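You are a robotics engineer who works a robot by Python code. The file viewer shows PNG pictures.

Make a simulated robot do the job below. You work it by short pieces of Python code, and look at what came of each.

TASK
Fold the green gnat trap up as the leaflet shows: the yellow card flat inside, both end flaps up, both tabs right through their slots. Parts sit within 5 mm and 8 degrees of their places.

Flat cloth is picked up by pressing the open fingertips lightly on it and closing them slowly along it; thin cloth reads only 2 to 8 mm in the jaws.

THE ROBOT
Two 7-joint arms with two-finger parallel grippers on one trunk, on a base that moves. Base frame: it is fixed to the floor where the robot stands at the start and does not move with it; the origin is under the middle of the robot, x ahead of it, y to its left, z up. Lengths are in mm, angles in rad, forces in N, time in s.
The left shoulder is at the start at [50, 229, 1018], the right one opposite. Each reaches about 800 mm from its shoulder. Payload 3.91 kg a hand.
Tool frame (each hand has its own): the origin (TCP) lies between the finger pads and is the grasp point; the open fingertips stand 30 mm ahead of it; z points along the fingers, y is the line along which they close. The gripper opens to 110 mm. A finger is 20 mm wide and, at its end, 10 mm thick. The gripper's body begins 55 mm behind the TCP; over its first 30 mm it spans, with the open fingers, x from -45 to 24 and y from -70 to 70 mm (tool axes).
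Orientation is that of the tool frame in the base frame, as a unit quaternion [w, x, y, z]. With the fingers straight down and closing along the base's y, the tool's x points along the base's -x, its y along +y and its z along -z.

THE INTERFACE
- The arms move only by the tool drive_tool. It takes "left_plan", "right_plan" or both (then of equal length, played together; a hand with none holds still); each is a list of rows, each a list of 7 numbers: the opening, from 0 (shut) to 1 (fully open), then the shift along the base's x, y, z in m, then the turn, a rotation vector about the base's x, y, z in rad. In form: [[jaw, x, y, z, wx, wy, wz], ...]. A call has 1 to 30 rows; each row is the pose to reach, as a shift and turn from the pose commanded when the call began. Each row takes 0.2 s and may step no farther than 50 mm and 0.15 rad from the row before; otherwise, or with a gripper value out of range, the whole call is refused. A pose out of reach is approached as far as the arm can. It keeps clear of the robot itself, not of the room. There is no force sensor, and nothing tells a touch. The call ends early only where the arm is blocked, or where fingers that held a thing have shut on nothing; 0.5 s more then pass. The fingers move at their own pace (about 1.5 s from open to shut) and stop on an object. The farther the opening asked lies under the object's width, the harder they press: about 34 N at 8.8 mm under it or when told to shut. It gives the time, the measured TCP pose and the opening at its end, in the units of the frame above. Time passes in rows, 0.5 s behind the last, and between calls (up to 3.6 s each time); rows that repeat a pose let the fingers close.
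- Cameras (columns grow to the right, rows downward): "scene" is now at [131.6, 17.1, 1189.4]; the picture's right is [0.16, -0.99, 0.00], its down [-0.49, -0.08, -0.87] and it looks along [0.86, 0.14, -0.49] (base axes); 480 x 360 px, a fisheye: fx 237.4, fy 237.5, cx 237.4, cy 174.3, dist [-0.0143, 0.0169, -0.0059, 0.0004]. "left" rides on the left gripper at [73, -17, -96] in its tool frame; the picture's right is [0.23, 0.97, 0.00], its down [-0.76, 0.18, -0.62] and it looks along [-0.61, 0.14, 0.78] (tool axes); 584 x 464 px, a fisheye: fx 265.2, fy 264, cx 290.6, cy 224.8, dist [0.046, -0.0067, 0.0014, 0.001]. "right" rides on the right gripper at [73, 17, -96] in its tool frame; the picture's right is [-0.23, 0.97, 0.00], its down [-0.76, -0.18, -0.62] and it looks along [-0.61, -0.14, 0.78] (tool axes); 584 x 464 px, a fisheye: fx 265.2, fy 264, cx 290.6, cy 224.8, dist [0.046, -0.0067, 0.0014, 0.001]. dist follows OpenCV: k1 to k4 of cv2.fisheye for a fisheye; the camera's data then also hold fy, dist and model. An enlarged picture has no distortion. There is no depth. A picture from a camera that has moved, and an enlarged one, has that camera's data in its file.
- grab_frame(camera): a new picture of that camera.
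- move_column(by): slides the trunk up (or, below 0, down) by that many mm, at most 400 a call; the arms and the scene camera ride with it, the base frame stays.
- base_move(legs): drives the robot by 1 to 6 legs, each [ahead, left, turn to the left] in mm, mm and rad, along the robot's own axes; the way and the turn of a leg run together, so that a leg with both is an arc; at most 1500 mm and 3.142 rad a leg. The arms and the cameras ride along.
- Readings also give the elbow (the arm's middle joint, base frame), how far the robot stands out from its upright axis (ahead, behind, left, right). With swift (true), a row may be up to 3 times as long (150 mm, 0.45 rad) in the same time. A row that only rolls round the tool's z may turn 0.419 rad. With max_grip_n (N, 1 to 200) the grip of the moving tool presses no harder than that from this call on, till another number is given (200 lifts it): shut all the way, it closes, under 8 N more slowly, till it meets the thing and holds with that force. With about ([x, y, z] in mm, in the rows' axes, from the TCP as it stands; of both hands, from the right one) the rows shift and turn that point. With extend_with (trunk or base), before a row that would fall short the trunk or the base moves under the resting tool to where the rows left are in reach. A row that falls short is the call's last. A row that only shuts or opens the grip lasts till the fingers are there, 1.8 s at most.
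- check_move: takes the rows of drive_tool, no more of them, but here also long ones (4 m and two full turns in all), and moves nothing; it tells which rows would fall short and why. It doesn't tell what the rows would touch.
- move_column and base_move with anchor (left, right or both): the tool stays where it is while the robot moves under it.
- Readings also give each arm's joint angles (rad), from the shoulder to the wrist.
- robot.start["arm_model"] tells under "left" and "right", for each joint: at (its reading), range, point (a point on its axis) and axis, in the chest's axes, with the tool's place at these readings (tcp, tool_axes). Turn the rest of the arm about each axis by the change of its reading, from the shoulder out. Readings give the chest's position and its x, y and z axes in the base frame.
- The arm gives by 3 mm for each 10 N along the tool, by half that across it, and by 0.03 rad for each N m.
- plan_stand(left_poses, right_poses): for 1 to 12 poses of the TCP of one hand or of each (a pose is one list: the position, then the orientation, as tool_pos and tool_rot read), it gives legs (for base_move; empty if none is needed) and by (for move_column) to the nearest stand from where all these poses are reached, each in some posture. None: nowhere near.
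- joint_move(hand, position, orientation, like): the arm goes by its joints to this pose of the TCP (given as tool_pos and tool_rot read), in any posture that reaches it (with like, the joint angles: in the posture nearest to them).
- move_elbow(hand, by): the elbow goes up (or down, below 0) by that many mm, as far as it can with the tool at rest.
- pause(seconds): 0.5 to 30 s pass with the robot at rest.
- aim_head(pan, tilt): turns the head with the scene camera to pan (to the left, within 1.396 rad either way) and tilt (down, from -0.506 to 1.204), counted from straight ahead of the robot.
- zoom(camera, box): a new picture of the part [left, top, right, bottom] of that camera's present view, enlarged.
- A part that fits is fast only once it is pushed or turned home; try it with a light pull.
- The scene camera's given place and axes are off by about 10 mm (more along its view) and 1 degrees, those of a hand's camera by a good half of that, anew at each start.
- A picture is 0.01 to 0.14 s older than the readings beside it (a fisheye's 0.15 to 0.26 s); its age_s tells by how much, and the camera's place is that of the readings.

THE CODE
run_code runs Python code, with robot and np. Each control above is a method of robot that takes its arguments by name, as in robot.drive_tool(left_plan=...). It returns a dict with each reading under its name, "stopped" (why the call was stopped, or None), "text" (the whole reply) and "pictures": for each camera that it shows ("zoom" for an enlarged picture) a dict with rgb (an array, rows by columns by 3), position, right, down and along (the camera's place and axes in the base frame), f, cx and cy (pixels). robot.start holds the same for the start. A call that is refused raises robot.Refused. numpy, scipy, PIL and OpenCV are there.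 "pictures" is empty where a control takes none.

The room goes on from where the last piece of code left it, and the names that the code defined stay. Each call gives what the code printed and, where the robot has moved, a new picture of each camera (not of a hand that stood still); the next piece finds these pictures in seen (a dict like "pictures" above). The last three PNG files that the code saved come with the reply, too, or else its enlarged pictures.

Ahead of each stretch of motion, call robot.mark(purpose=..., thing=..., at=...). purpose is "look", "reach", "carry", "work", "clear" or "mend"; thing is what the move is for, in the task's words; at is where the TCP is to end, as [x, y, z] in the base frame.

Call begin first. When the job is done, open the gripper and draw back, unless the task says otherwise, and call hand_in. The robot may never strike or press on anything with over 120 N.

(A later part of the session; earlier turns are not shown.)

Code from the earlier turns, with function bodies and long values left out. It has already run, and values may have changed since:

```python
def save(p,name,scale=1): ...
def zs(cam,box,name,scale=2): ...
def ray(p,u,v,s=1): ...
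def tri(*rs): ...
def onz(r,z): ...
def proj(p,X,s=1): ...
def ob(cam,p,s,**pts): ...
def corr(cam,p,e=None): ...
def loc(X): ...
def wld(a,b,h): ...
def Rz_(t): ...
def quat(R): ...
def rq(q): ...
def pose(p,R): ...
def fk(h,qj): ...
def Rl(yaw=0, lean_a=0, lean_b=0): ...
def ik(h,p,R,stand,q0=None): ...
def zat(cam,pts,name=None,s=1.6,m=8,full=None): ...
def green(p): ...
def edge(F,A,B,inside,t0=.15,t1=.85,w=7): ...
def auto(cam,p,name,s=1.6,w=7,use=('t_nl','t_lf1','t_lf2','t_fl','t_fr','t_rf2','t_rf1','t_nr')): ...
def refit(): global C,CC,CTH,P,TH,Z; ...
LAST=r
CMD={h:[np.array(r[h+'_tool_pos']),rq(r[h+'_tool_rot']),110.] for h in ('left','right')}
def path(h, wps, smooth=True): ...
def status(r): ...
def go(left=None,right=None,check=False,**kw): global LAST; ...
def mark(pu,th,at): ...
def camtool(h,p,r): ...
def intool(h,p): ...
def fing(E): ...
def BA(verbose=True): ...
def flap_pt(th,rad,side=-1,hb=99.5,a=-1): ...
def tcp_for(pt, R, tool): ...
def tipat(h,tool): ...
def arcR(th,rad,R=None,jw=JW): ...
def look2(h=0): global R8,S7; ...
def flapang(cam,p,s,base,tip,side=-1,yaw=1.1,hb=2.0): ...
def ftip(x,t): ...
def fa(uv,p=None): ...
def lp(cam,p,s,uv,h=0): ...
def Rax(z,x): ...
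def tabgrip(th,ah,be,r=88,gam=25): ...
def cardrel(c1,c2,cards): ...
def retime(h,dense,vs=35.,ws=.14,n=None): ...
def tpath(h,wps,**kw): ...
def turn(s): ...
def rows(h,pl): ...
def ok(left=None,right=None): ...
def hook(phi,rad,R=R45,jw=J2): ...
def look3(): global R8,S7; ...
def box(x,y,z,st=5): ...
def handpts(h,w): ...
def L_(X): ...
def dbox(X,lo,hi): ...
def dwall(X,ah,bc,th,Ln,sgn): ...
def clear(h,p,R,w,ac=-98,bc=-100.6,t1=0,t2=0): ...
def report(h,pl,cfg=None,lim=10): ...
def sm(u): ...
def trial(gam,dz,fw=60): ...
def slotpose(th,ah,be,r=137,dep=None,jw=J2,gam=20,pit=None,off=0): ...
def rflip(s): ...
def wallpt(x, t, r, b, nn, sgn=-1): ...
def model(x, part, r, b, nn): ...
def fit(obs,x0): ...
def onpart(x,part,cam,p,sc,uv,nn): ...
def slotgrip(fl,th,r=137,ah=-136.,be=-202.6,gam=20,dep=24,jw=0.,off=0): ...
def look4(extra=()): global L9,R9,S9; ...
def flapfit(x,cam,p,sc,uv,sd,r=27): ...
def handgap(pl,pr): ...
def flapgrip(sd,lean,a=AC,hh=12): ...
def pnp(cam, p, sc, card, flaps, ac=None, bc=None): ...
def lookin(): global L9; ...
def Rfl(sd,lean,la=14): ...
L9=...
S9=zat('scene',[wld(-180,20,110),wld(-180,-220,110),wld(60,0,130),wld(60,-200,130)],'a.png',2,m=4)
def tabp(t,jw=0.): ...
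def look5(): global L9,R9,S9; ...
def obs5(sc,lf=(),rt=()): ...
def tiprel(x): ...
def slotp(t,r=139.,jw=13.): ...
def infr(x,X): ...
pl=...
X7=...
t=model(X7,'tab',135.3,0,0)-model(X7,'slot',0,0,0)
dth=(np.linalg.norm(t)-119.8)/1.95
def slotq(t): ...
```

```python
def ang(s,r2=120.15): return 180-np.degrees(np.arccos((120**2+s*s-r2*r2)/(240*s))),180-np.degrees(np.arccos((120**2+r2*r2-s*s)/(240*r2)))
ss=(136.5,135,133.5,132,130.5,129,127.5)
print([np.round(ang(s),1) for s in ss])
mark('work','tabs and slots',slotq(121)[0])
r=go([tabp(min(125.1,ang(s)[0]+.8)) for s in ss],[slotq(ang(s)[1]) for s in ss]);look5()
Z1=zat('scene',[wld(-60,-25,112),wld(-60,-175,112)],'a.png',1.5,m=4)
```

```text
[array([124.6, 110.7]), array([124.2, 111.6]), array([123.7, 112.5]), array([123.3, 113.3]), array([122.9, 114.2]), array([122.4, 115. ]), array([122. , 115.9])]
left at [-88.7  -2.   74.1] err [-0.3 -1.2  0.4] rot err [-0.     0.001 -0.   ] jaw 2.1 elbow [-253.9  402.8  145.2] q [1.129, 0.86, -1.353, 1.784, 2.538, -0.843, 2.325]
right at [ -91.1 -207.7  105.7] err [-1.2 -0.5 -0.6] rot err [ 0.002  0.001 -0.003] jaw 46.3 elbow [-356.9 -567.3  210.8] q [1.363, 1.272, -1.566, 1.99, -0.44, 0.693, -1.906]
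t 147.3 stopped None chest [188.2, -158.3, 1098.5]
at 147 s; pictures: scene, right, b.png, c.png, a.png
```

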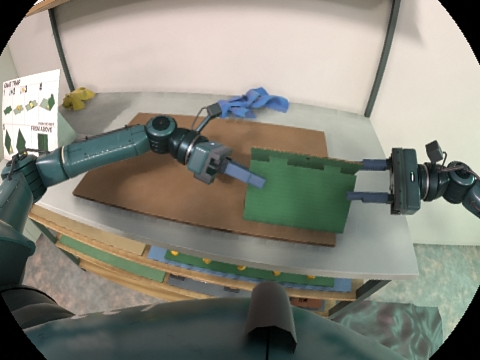

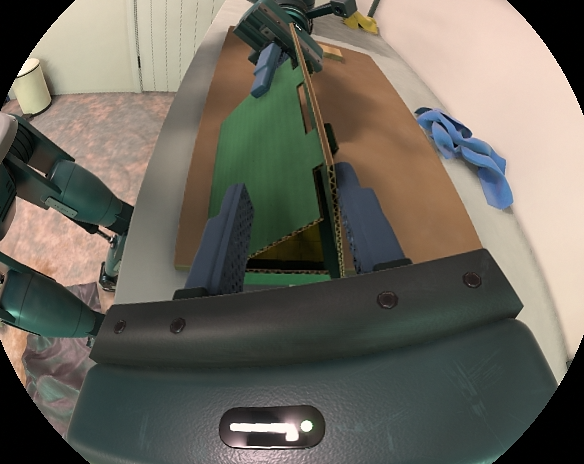

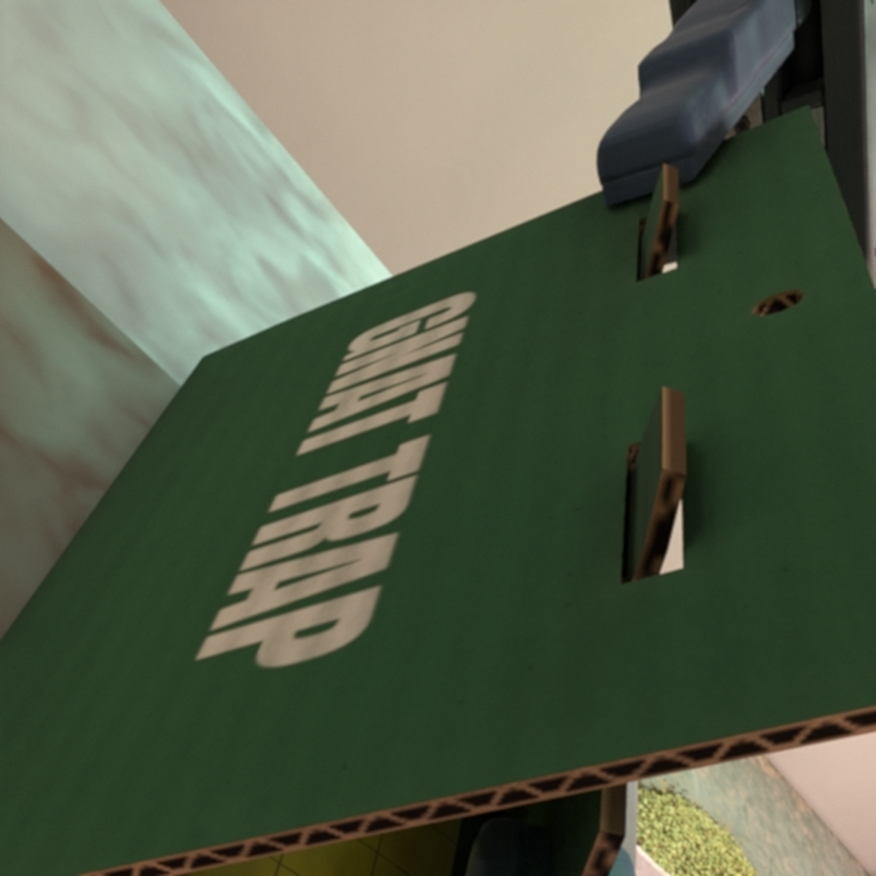

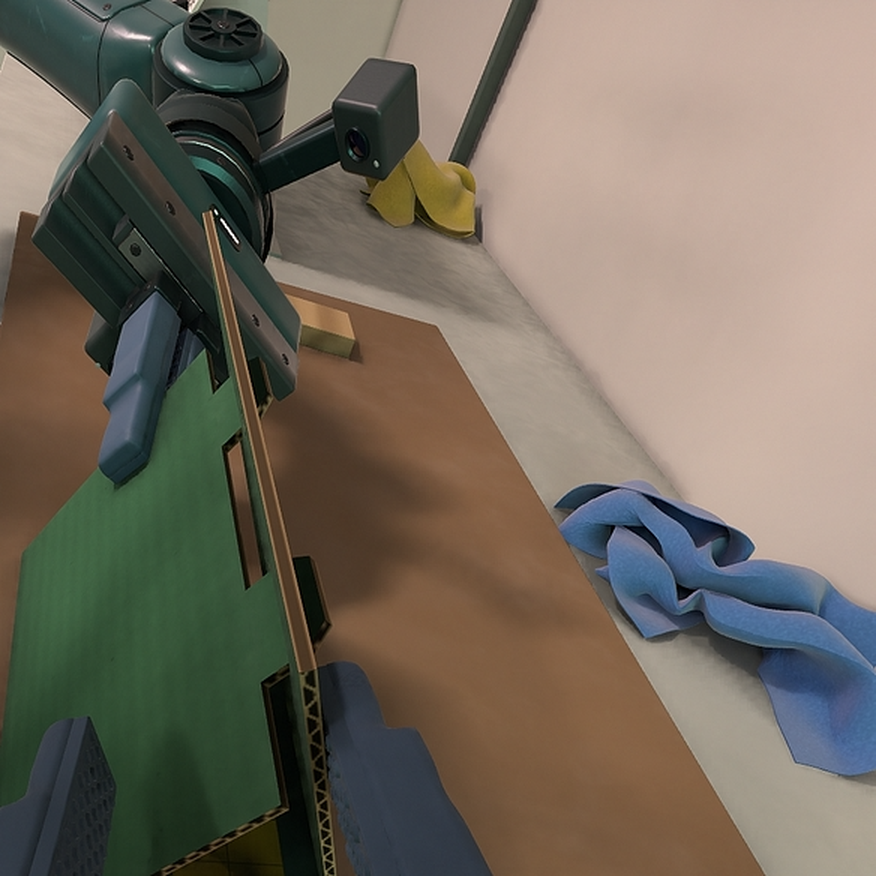

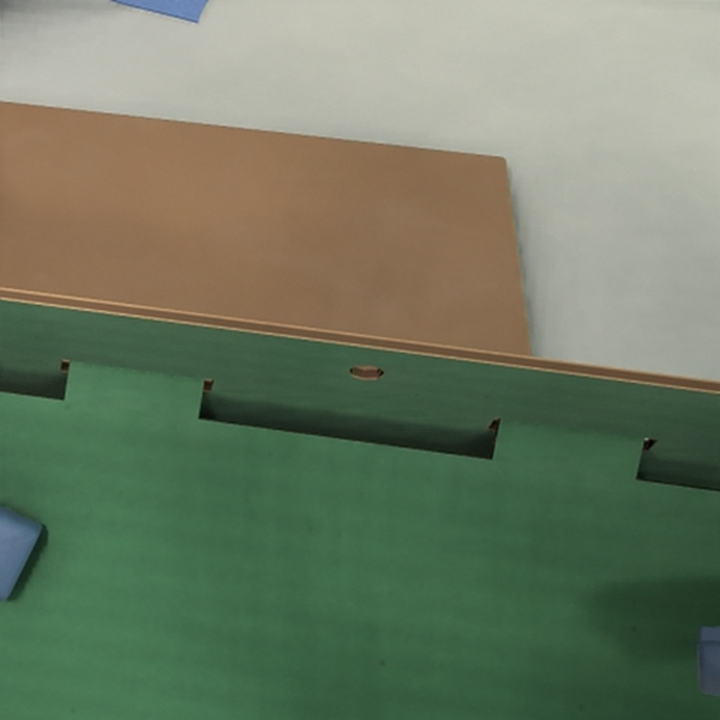

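```python
for s in [128,127.5,126,124,122,120,119,118,117]:
    print(s, ang(s))
print({h:(loc(CMD[h][0]).round(1), CMD[h][2]) for h in CMD})
look5()
```

```text
128 (np.float64(122.15156295208874), np.float64(115.58325180955426))
127.5 (np.float64(122.01037336456967), np.float64(115.86500907339082))
126 (np.float64(121.58808545941076), np.float64(116.70769534790243))
124 (np.float64(121.02795512439286), np.float64(117.82537914094974))
122 (np.float64(120.4710577310751), np.float64(118.93652812265665))
120 (np.float64(119.91728342229074), np.float64(120.04135828885461))
119 (np.float64(119.64153421760517), np.float64(120.5914690030515))
118 (np.float64(119.36652642295047), np.float64(121.1400772312721))
117 (np.float64(119.09224741191096), np.float64(121.68720769054615))
{'left': (array([-88.4,  -0.8,  73.6]), 0.0), 'right': (array([ -89.9, -207.1,  106.3]), 45.5)}
at 147 s; pictures: a.png, b.png, c.png
```

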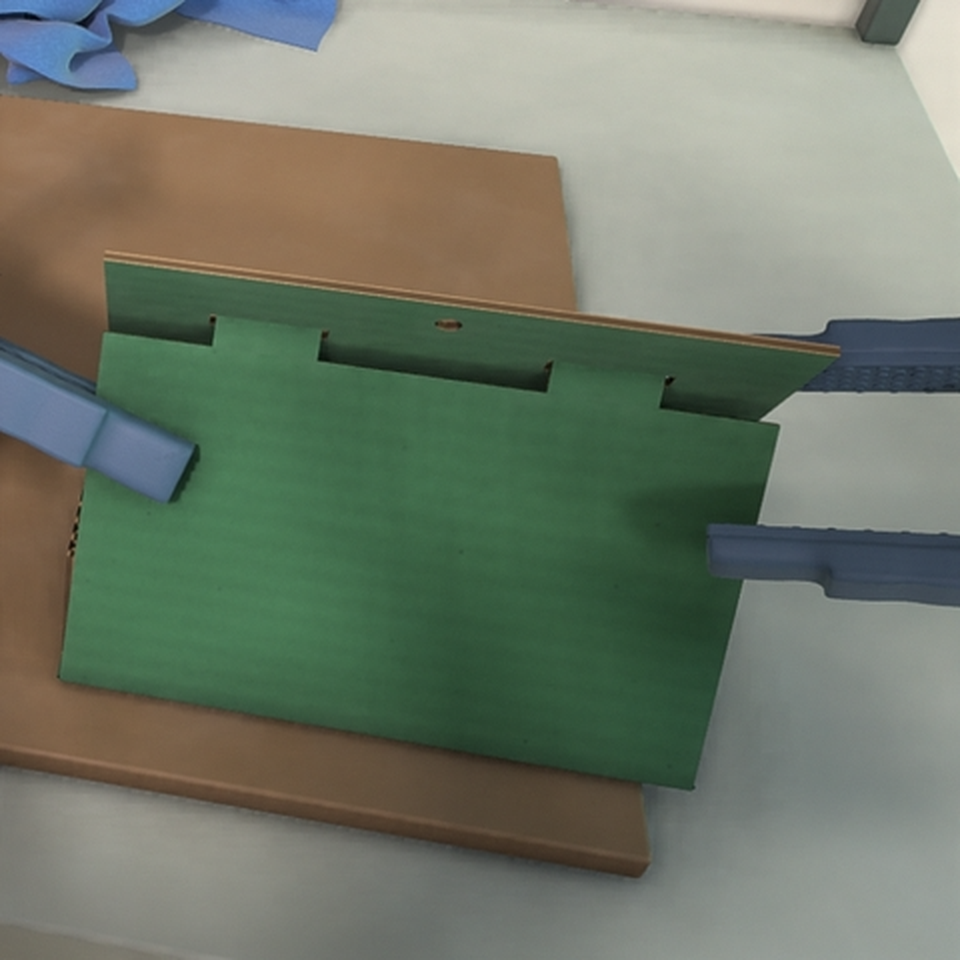

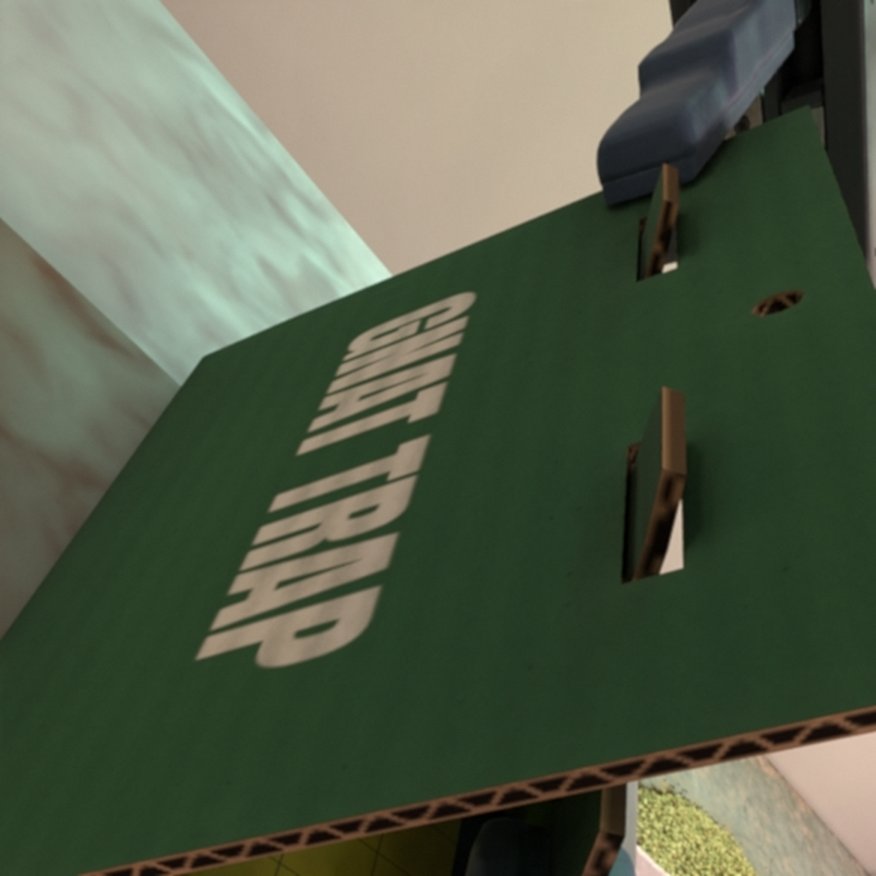

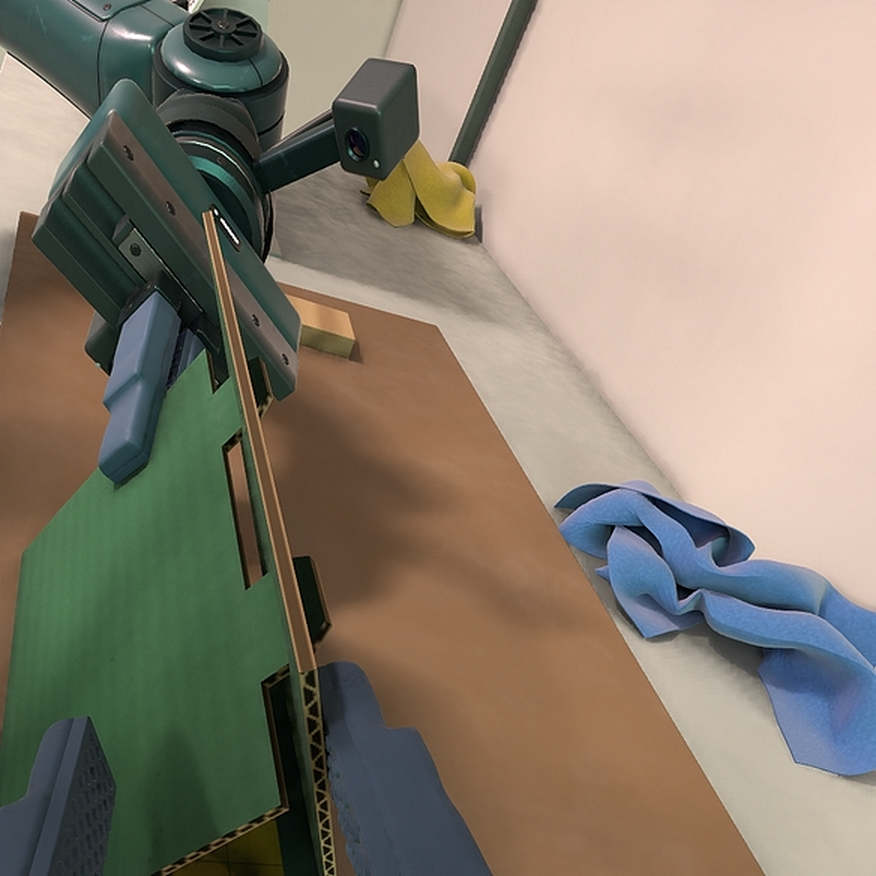

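```python
ss=[126,124.5,123,121.5,120,118.8,118]
Lp=[tabp(ang(max(s,119))[0]+.5) for s in ss]; Rp=[slotq(ang(s)[1]) for s in ss]
mark('work','press the tabs home through their slots',Rp[-1][0])
go(Lp,Rp)
look5()
```

```text
left at [-91.7  -2.4  74.2] err [ 0.1 -1.6 -1.6] rot err [ 0.003  0.005 -0.013] jaw 2.1 elbow [-256.3  407.1  146.2] q [1.129, 0.869, -1.349, 1.805, 2.519, -0.84, 2.306]
right at [ -98.6 -207.4  101.5] err [ 0.7 -0.2  2.5] rot err [ 0.    -0.005 -0.002] jaw 46.7 elbow [-366.4 -568.3  210.9] q [1.314, 1.304, -1.543, 2.037, -0.436, 0.639, -2.023]
t 149.1 stopped None chest [188.1, -158.3, 1098.5]
at 149 s; pictures: scene, right, left, a.png, b.png, c.png
```

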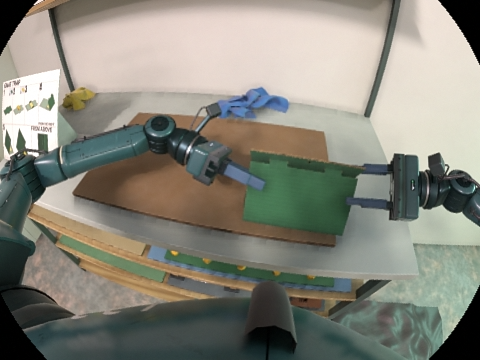

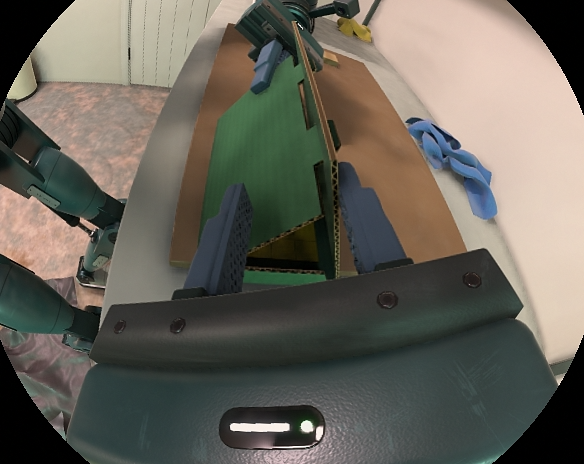

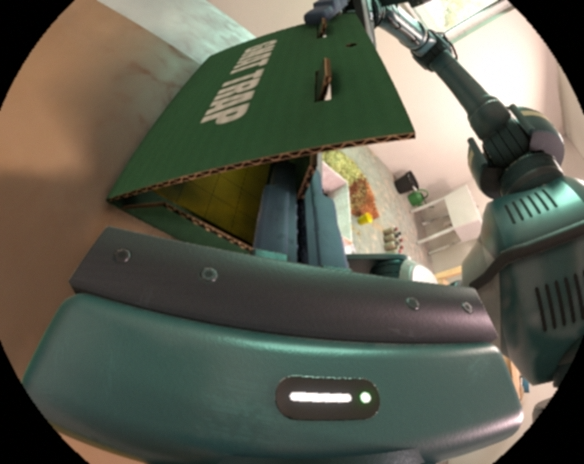

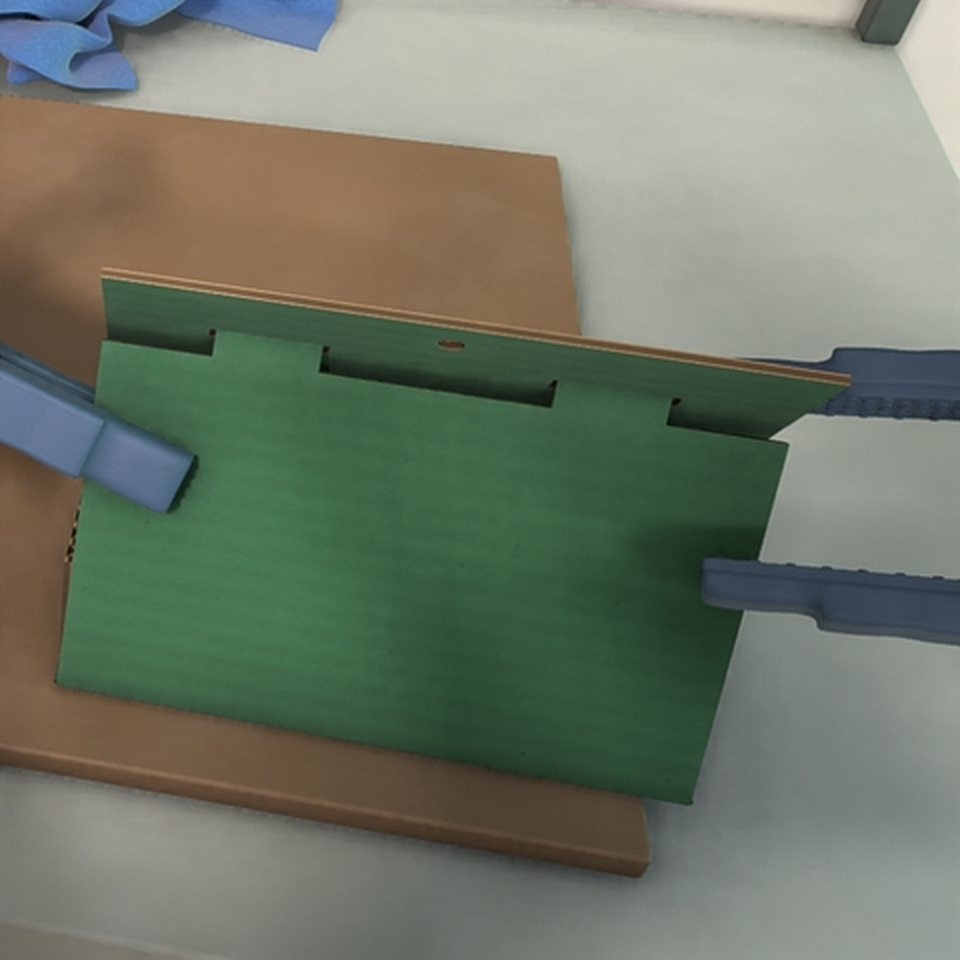

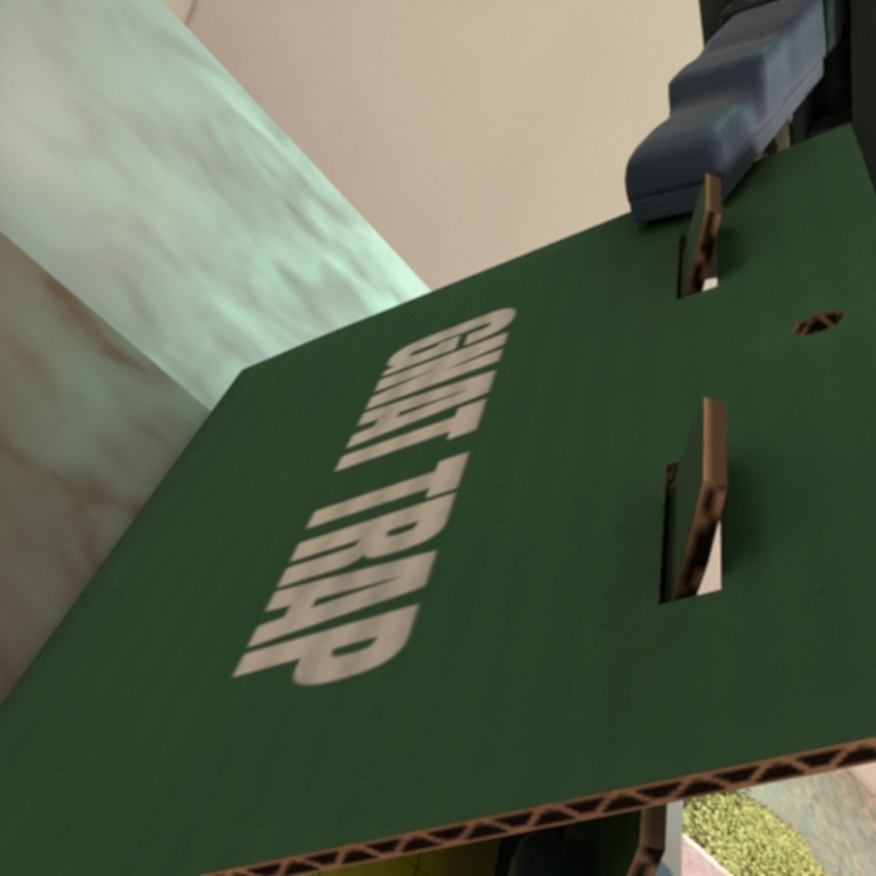

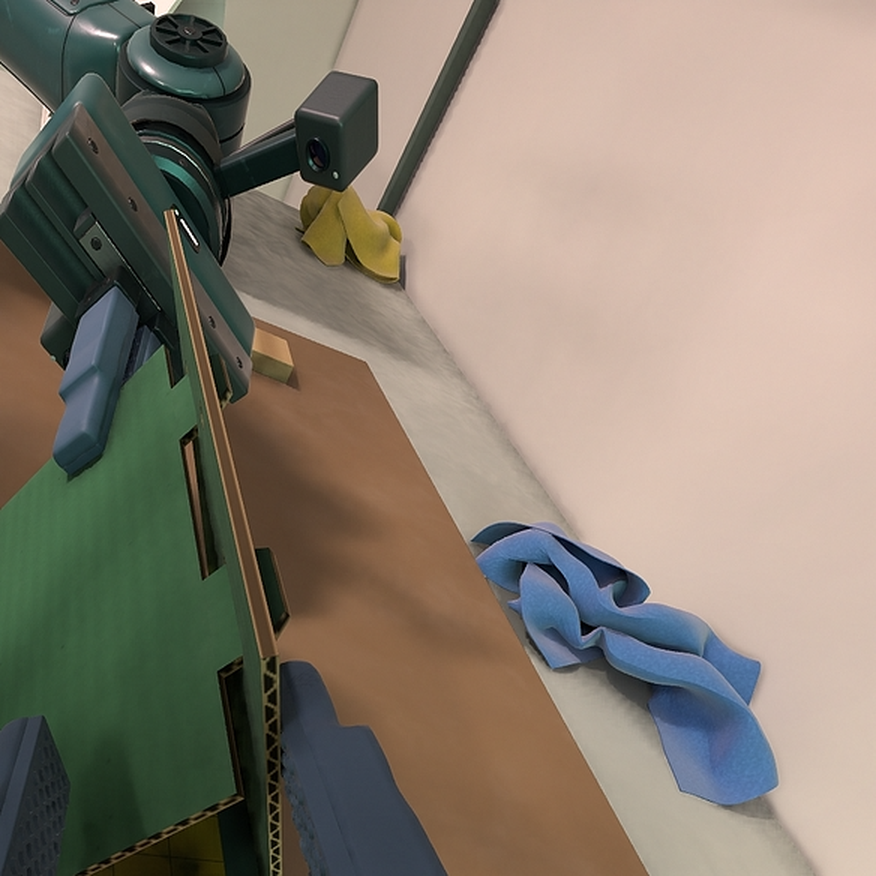

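```python
A=zs('left',[200,110,380,280],'a.png',2)
B=zs('left',[90,130,290,290],'b.png',2)
Cc=zs('right',[225,150,385,300],'c.png',2)
print(X7)
```

```text
2.96 times; it has an f, cx and cy of its own
2.31 times; it has an f, cx and cy of its own
3.46 times; it has an f, cx and cy of its own
[-133.643  -98.677   -0.004    2.135   -0.009    1.863    0.637]
at 149 s; pictures: a.png, b.png, c.png
```

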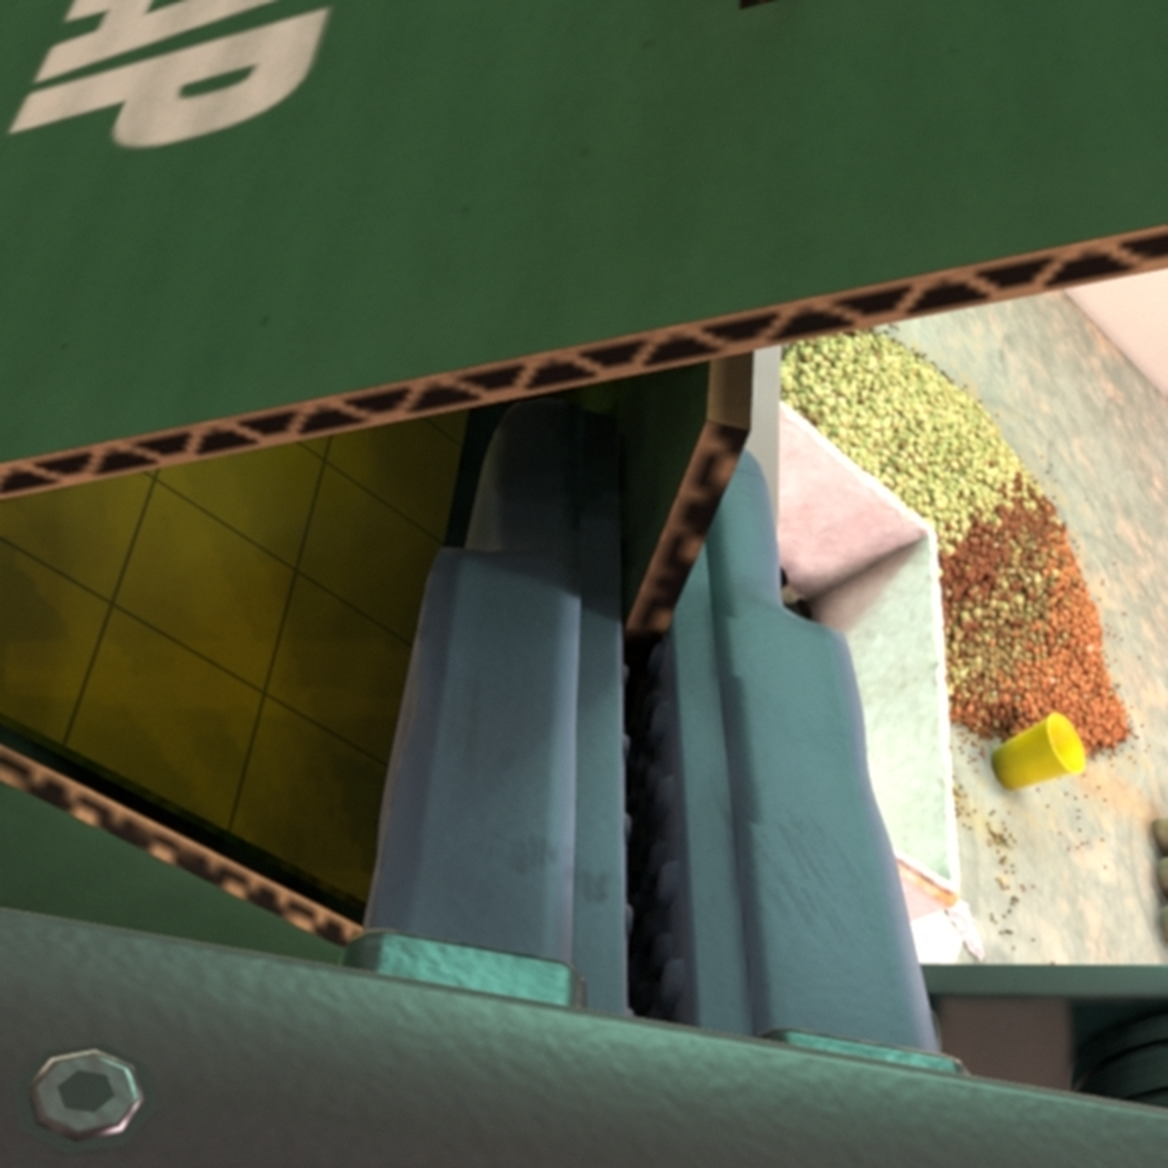

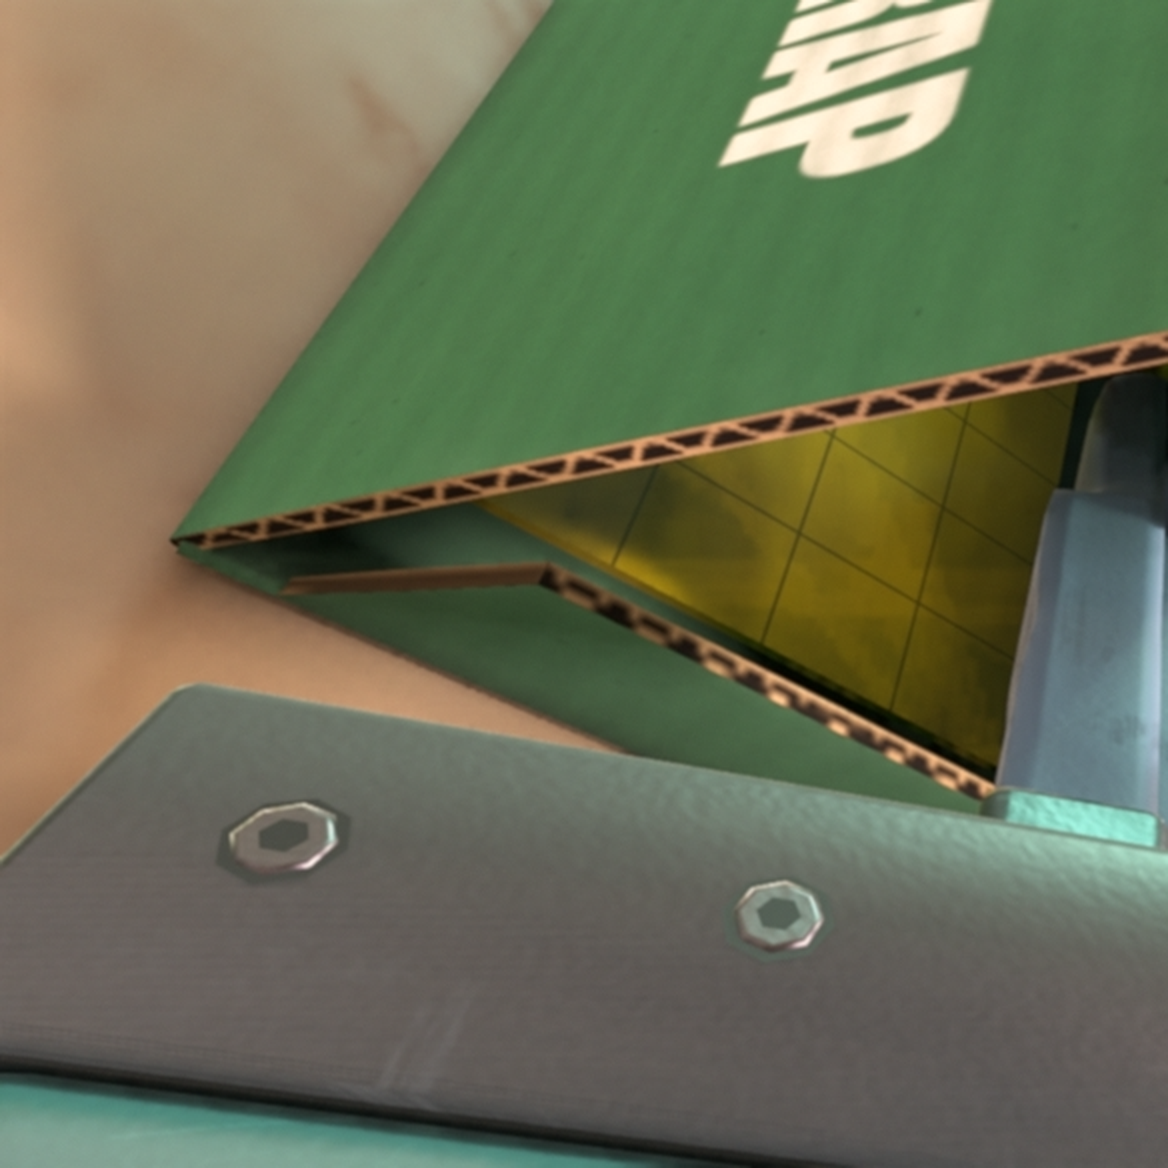

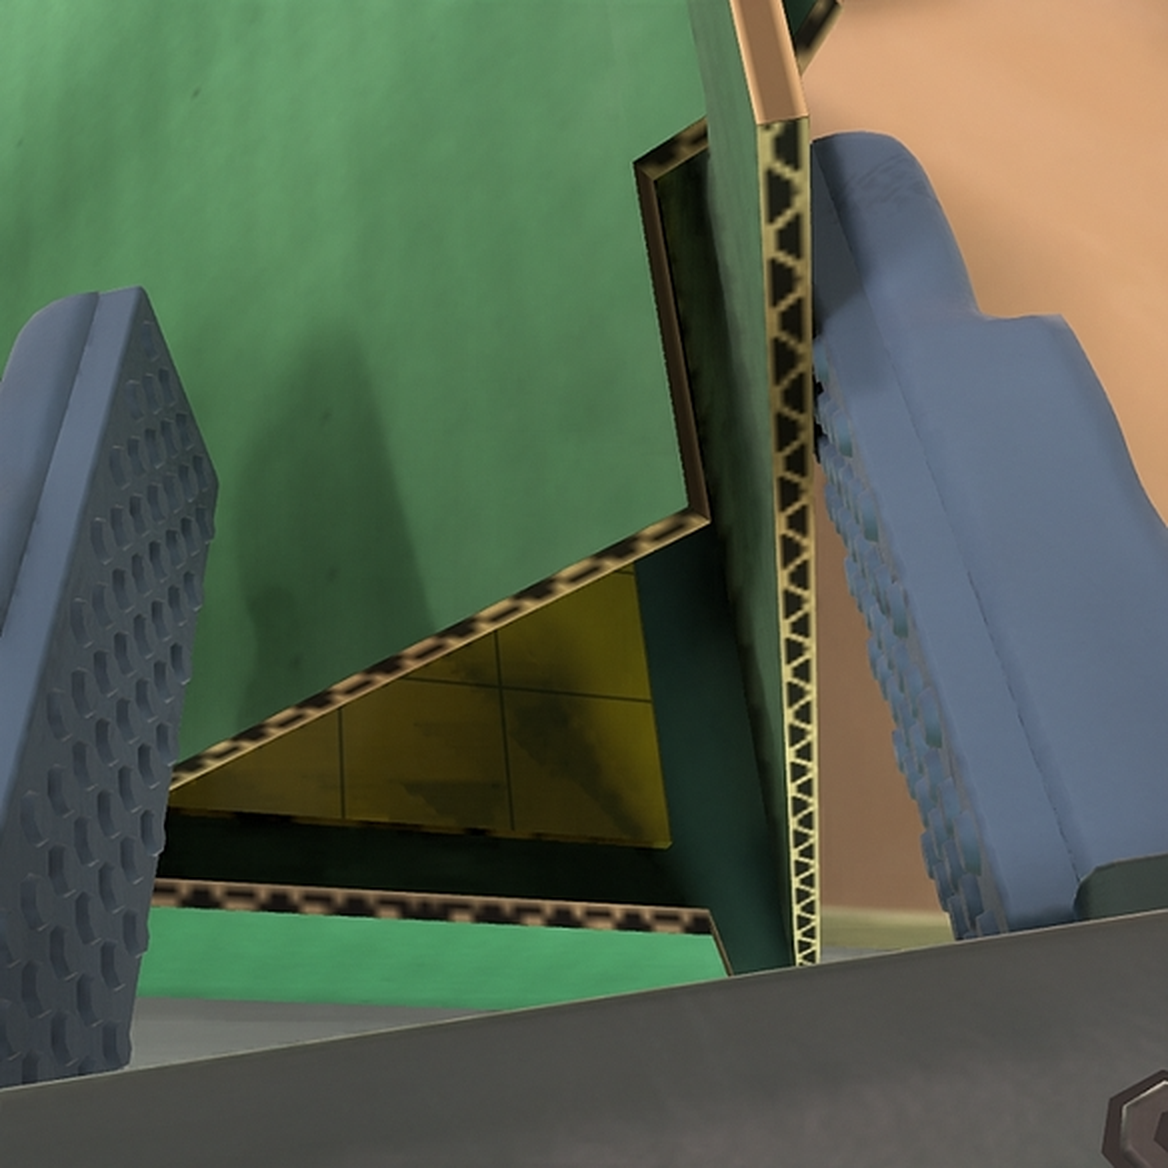

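```python
obs=obs5([(56,685),(692,804),(102,340),(789,443),(102,277),(850,386)],lf=[(('slot',0,-100,-1.5),(243,370)),(('slot',152,-100,-1.5),(850,123))],rt=[(('slot',152,-100,0),(269,657)),(('slot',152,100,0),(170,210)),(('tab',116,-100,-1.5),(238,795)),(('tab',116,100,-1.5),(164,346))])
X7=fit(obs,X7); tiprel(X7)
zs('scene',[0,65,75,160],'a.png',2)
zs('left',[290,10,360,110],'b.png',2)
zs('right',[280,90,360,180],'c.png',2)
print(LAST['text'])
```

```text
hinge [-138.72   -98.542] yaw,t1,floor,t2 [ -1.419 121.386   0.779 118.35 ] lift 1.3 [-0.3 -0.5  0.4  0.7 -0.2 -0.2 -0.   0.3 -1.  -0.1 -0.  -0.2 -0.8 -0.1
  0.4 -0.6 -0.5  0.8 -0.4  0.1 -0.7  0.8  0.2 -0.   0.9]
tab tip: radius from slot crease 124.2 r 123.7 n -10.5 | wall edge gap 3.9
2.07 times; it has an f, cx and cy of its own
3.79 times; it has an f, cx and cy of its own
5.59 times; it has an f, cx and cy of its own
clock: 149.1
left_tool_pos: [589.8, -41.2, 936.9]
left_tool_rot: [0.527, 0.697, -0.386, 0.296]
left_gripper_width: 2.1
left_joint angles: [1.129, 0.869, -1.349, 1.805, 2.519, -0.84, 2.306]
left_elbow: [353.7, 331.7, 1008.9]
right_tool_pos: [620.1, -244.0, 964.2]
right_tool_rot: [-0.282, 0.386, 0.705, 0.524]
right_gripper_width: 46.7
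right_joint angles: [1.314, 1.304, -1.543, 2.037, -0.436, 0.639, -2.023]
right_elbow: [422.1, -647.5, 1073.6]
left joints allow a turn about the tool's z of: [5.76, -0.873]
right joints allow a turn about the tool's z of: [5.585, -1.047]
trunk travel left (down, up): [-318.0, 185.0]
robot x, y, heading: [185.0, -154.5, 0.169]
stands out: [508.0, 295.0, 520.0, 585.0]
chest position: [188.1, -158.3, 1098.5]
chest axes: [[0.9855, 0.1698, 0.0001], [-0.1698, 0.9855, 0.0], [-0.0002, 0.0, 1.0]]
head pan, tilt: [0.201, 0.798]
at 149 s; pictures: a.png, b.png, c.png
```

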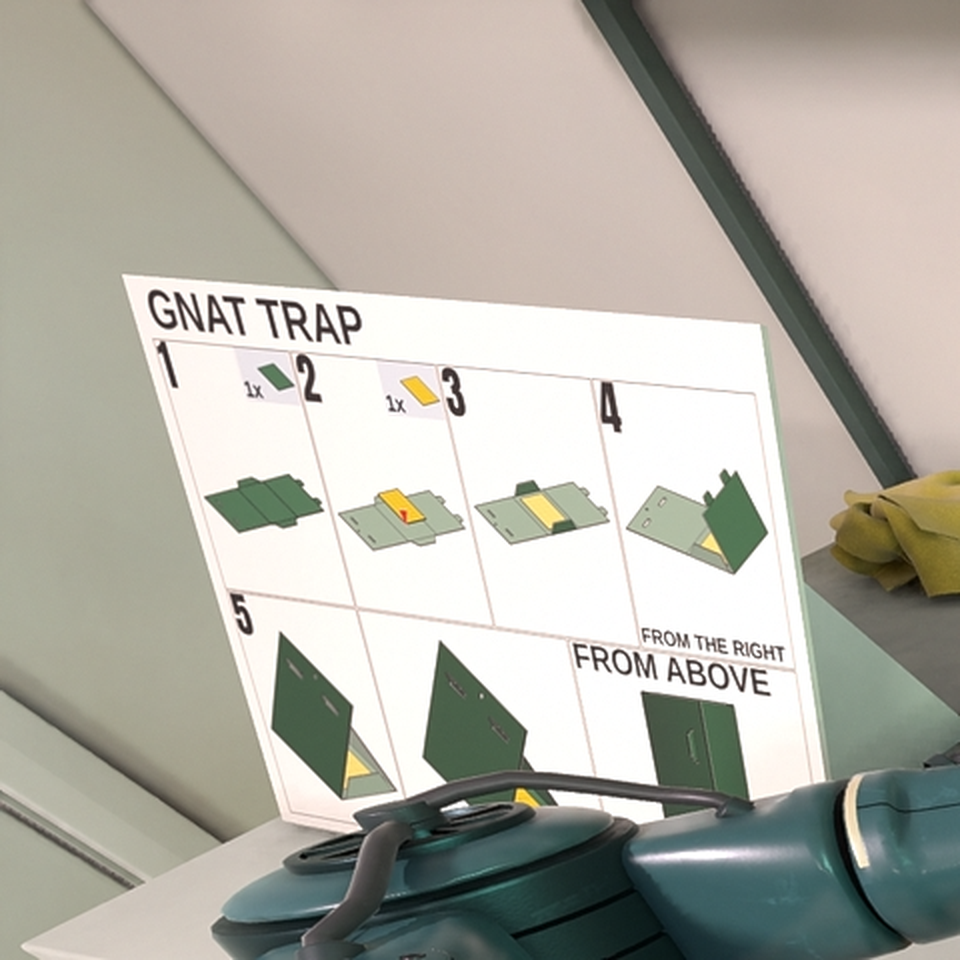

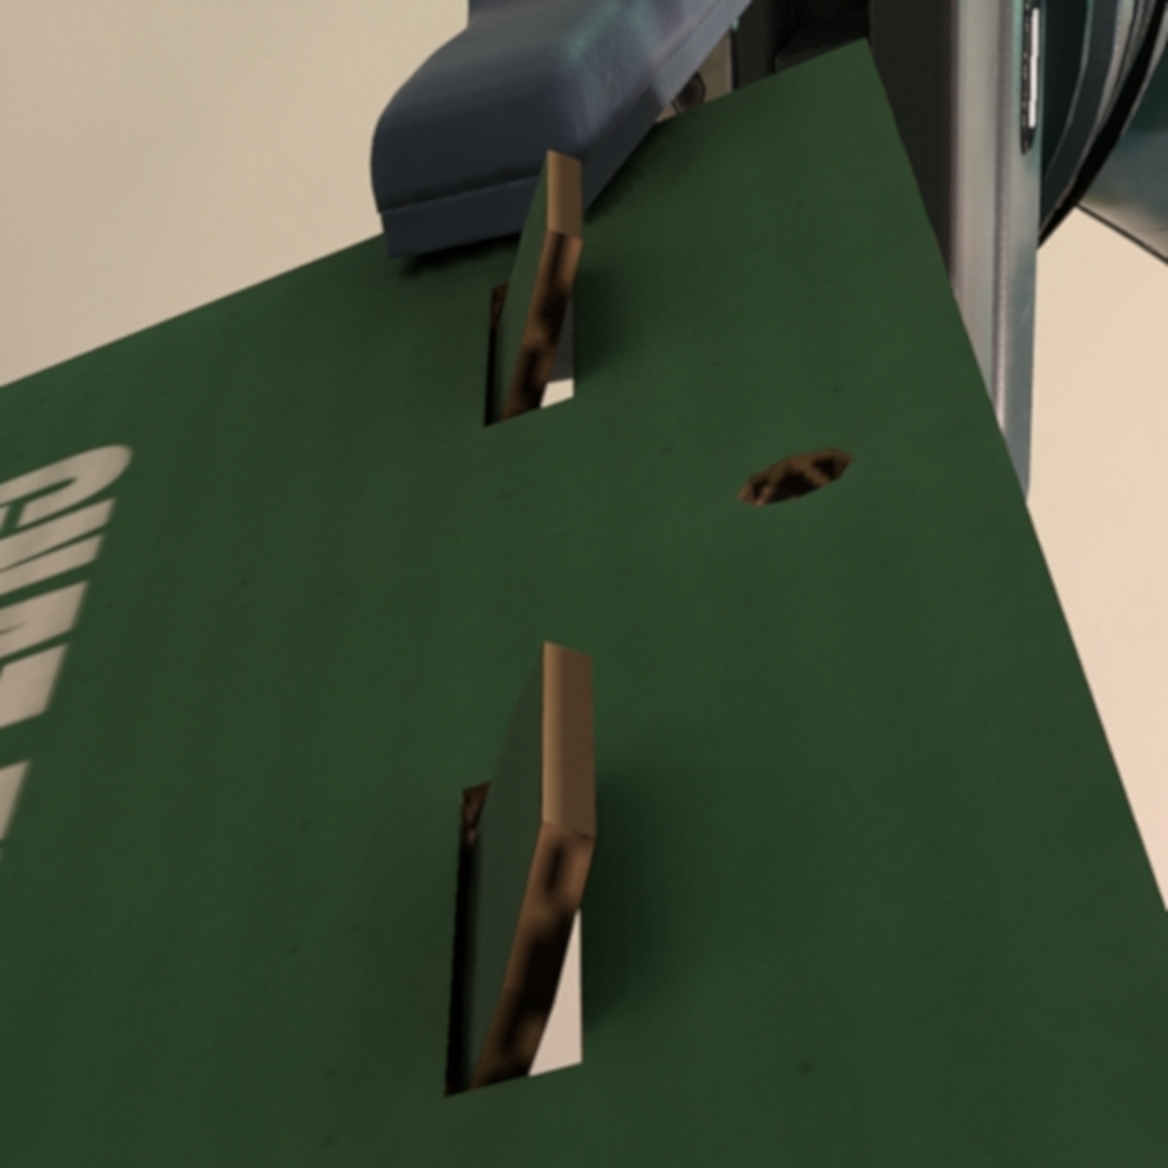

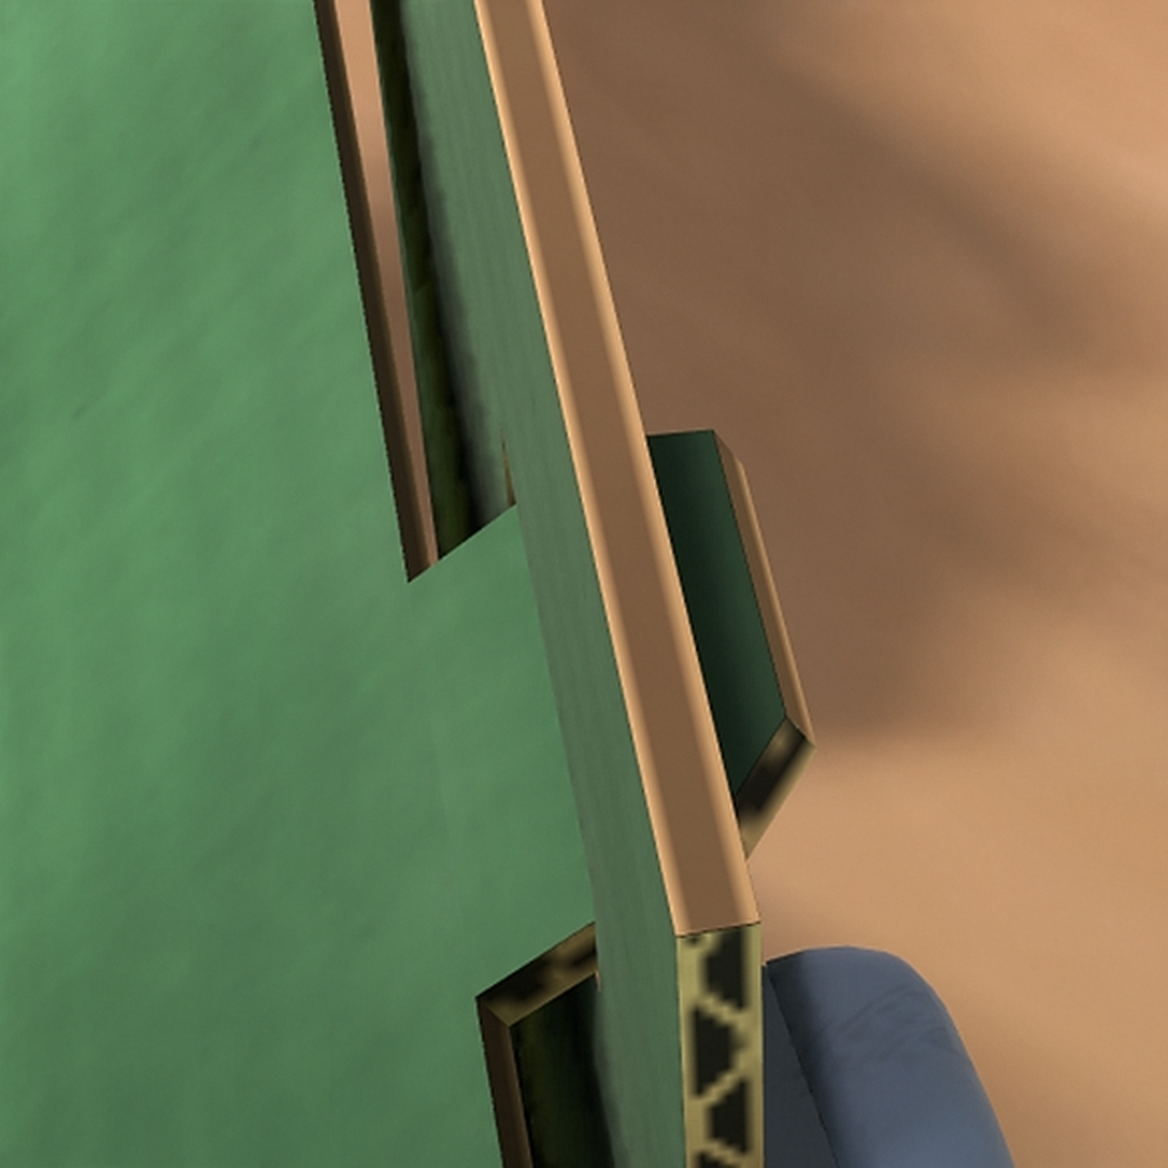

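```python
from scipy.spatial.transform import Rotation as Rot_
pL=CMD['left'][0]+np.array([0,0,2.2]); RL=Rot_.from_rotvec([0,0,.018])*tabp(118.8)[1]
Lp=path('left',[(5,pL,RL,0.)]); Rp=[slotq(t) for t in (121.14,121.2,121.45,121.75,122.)]
mark('work','press the tabs home through their slots',Rp[-1][0])
go(Lp,Rp)
look5()
```

```text
left at [-94.3  -2.4  77.5] err [-2.5 -1.6 -0.5] rot err [ 0.01   0.011 -0.021] jaw 2.2 elbow [-256.6  406.5  149.8] q [1.138, 0.876, -1.353, 1.824, 2.505, -0.822, 2.313]
right at [ -99.3 -207.2  101.4] err [ 1.5 -0.   3.7] rot err [ 0.002 -0.003 -0.007] jaw 47.0 elbow [-366.3 -567.4  209.3] q [1.302, 1.309, -1.538, 2.042, -0.428, 0.632, -2.051]
t 150.4 stopped None chest [188.1, -158.4, 1098.5]
at 150 s; pictures: scene, a.png, b.png, c.png
```

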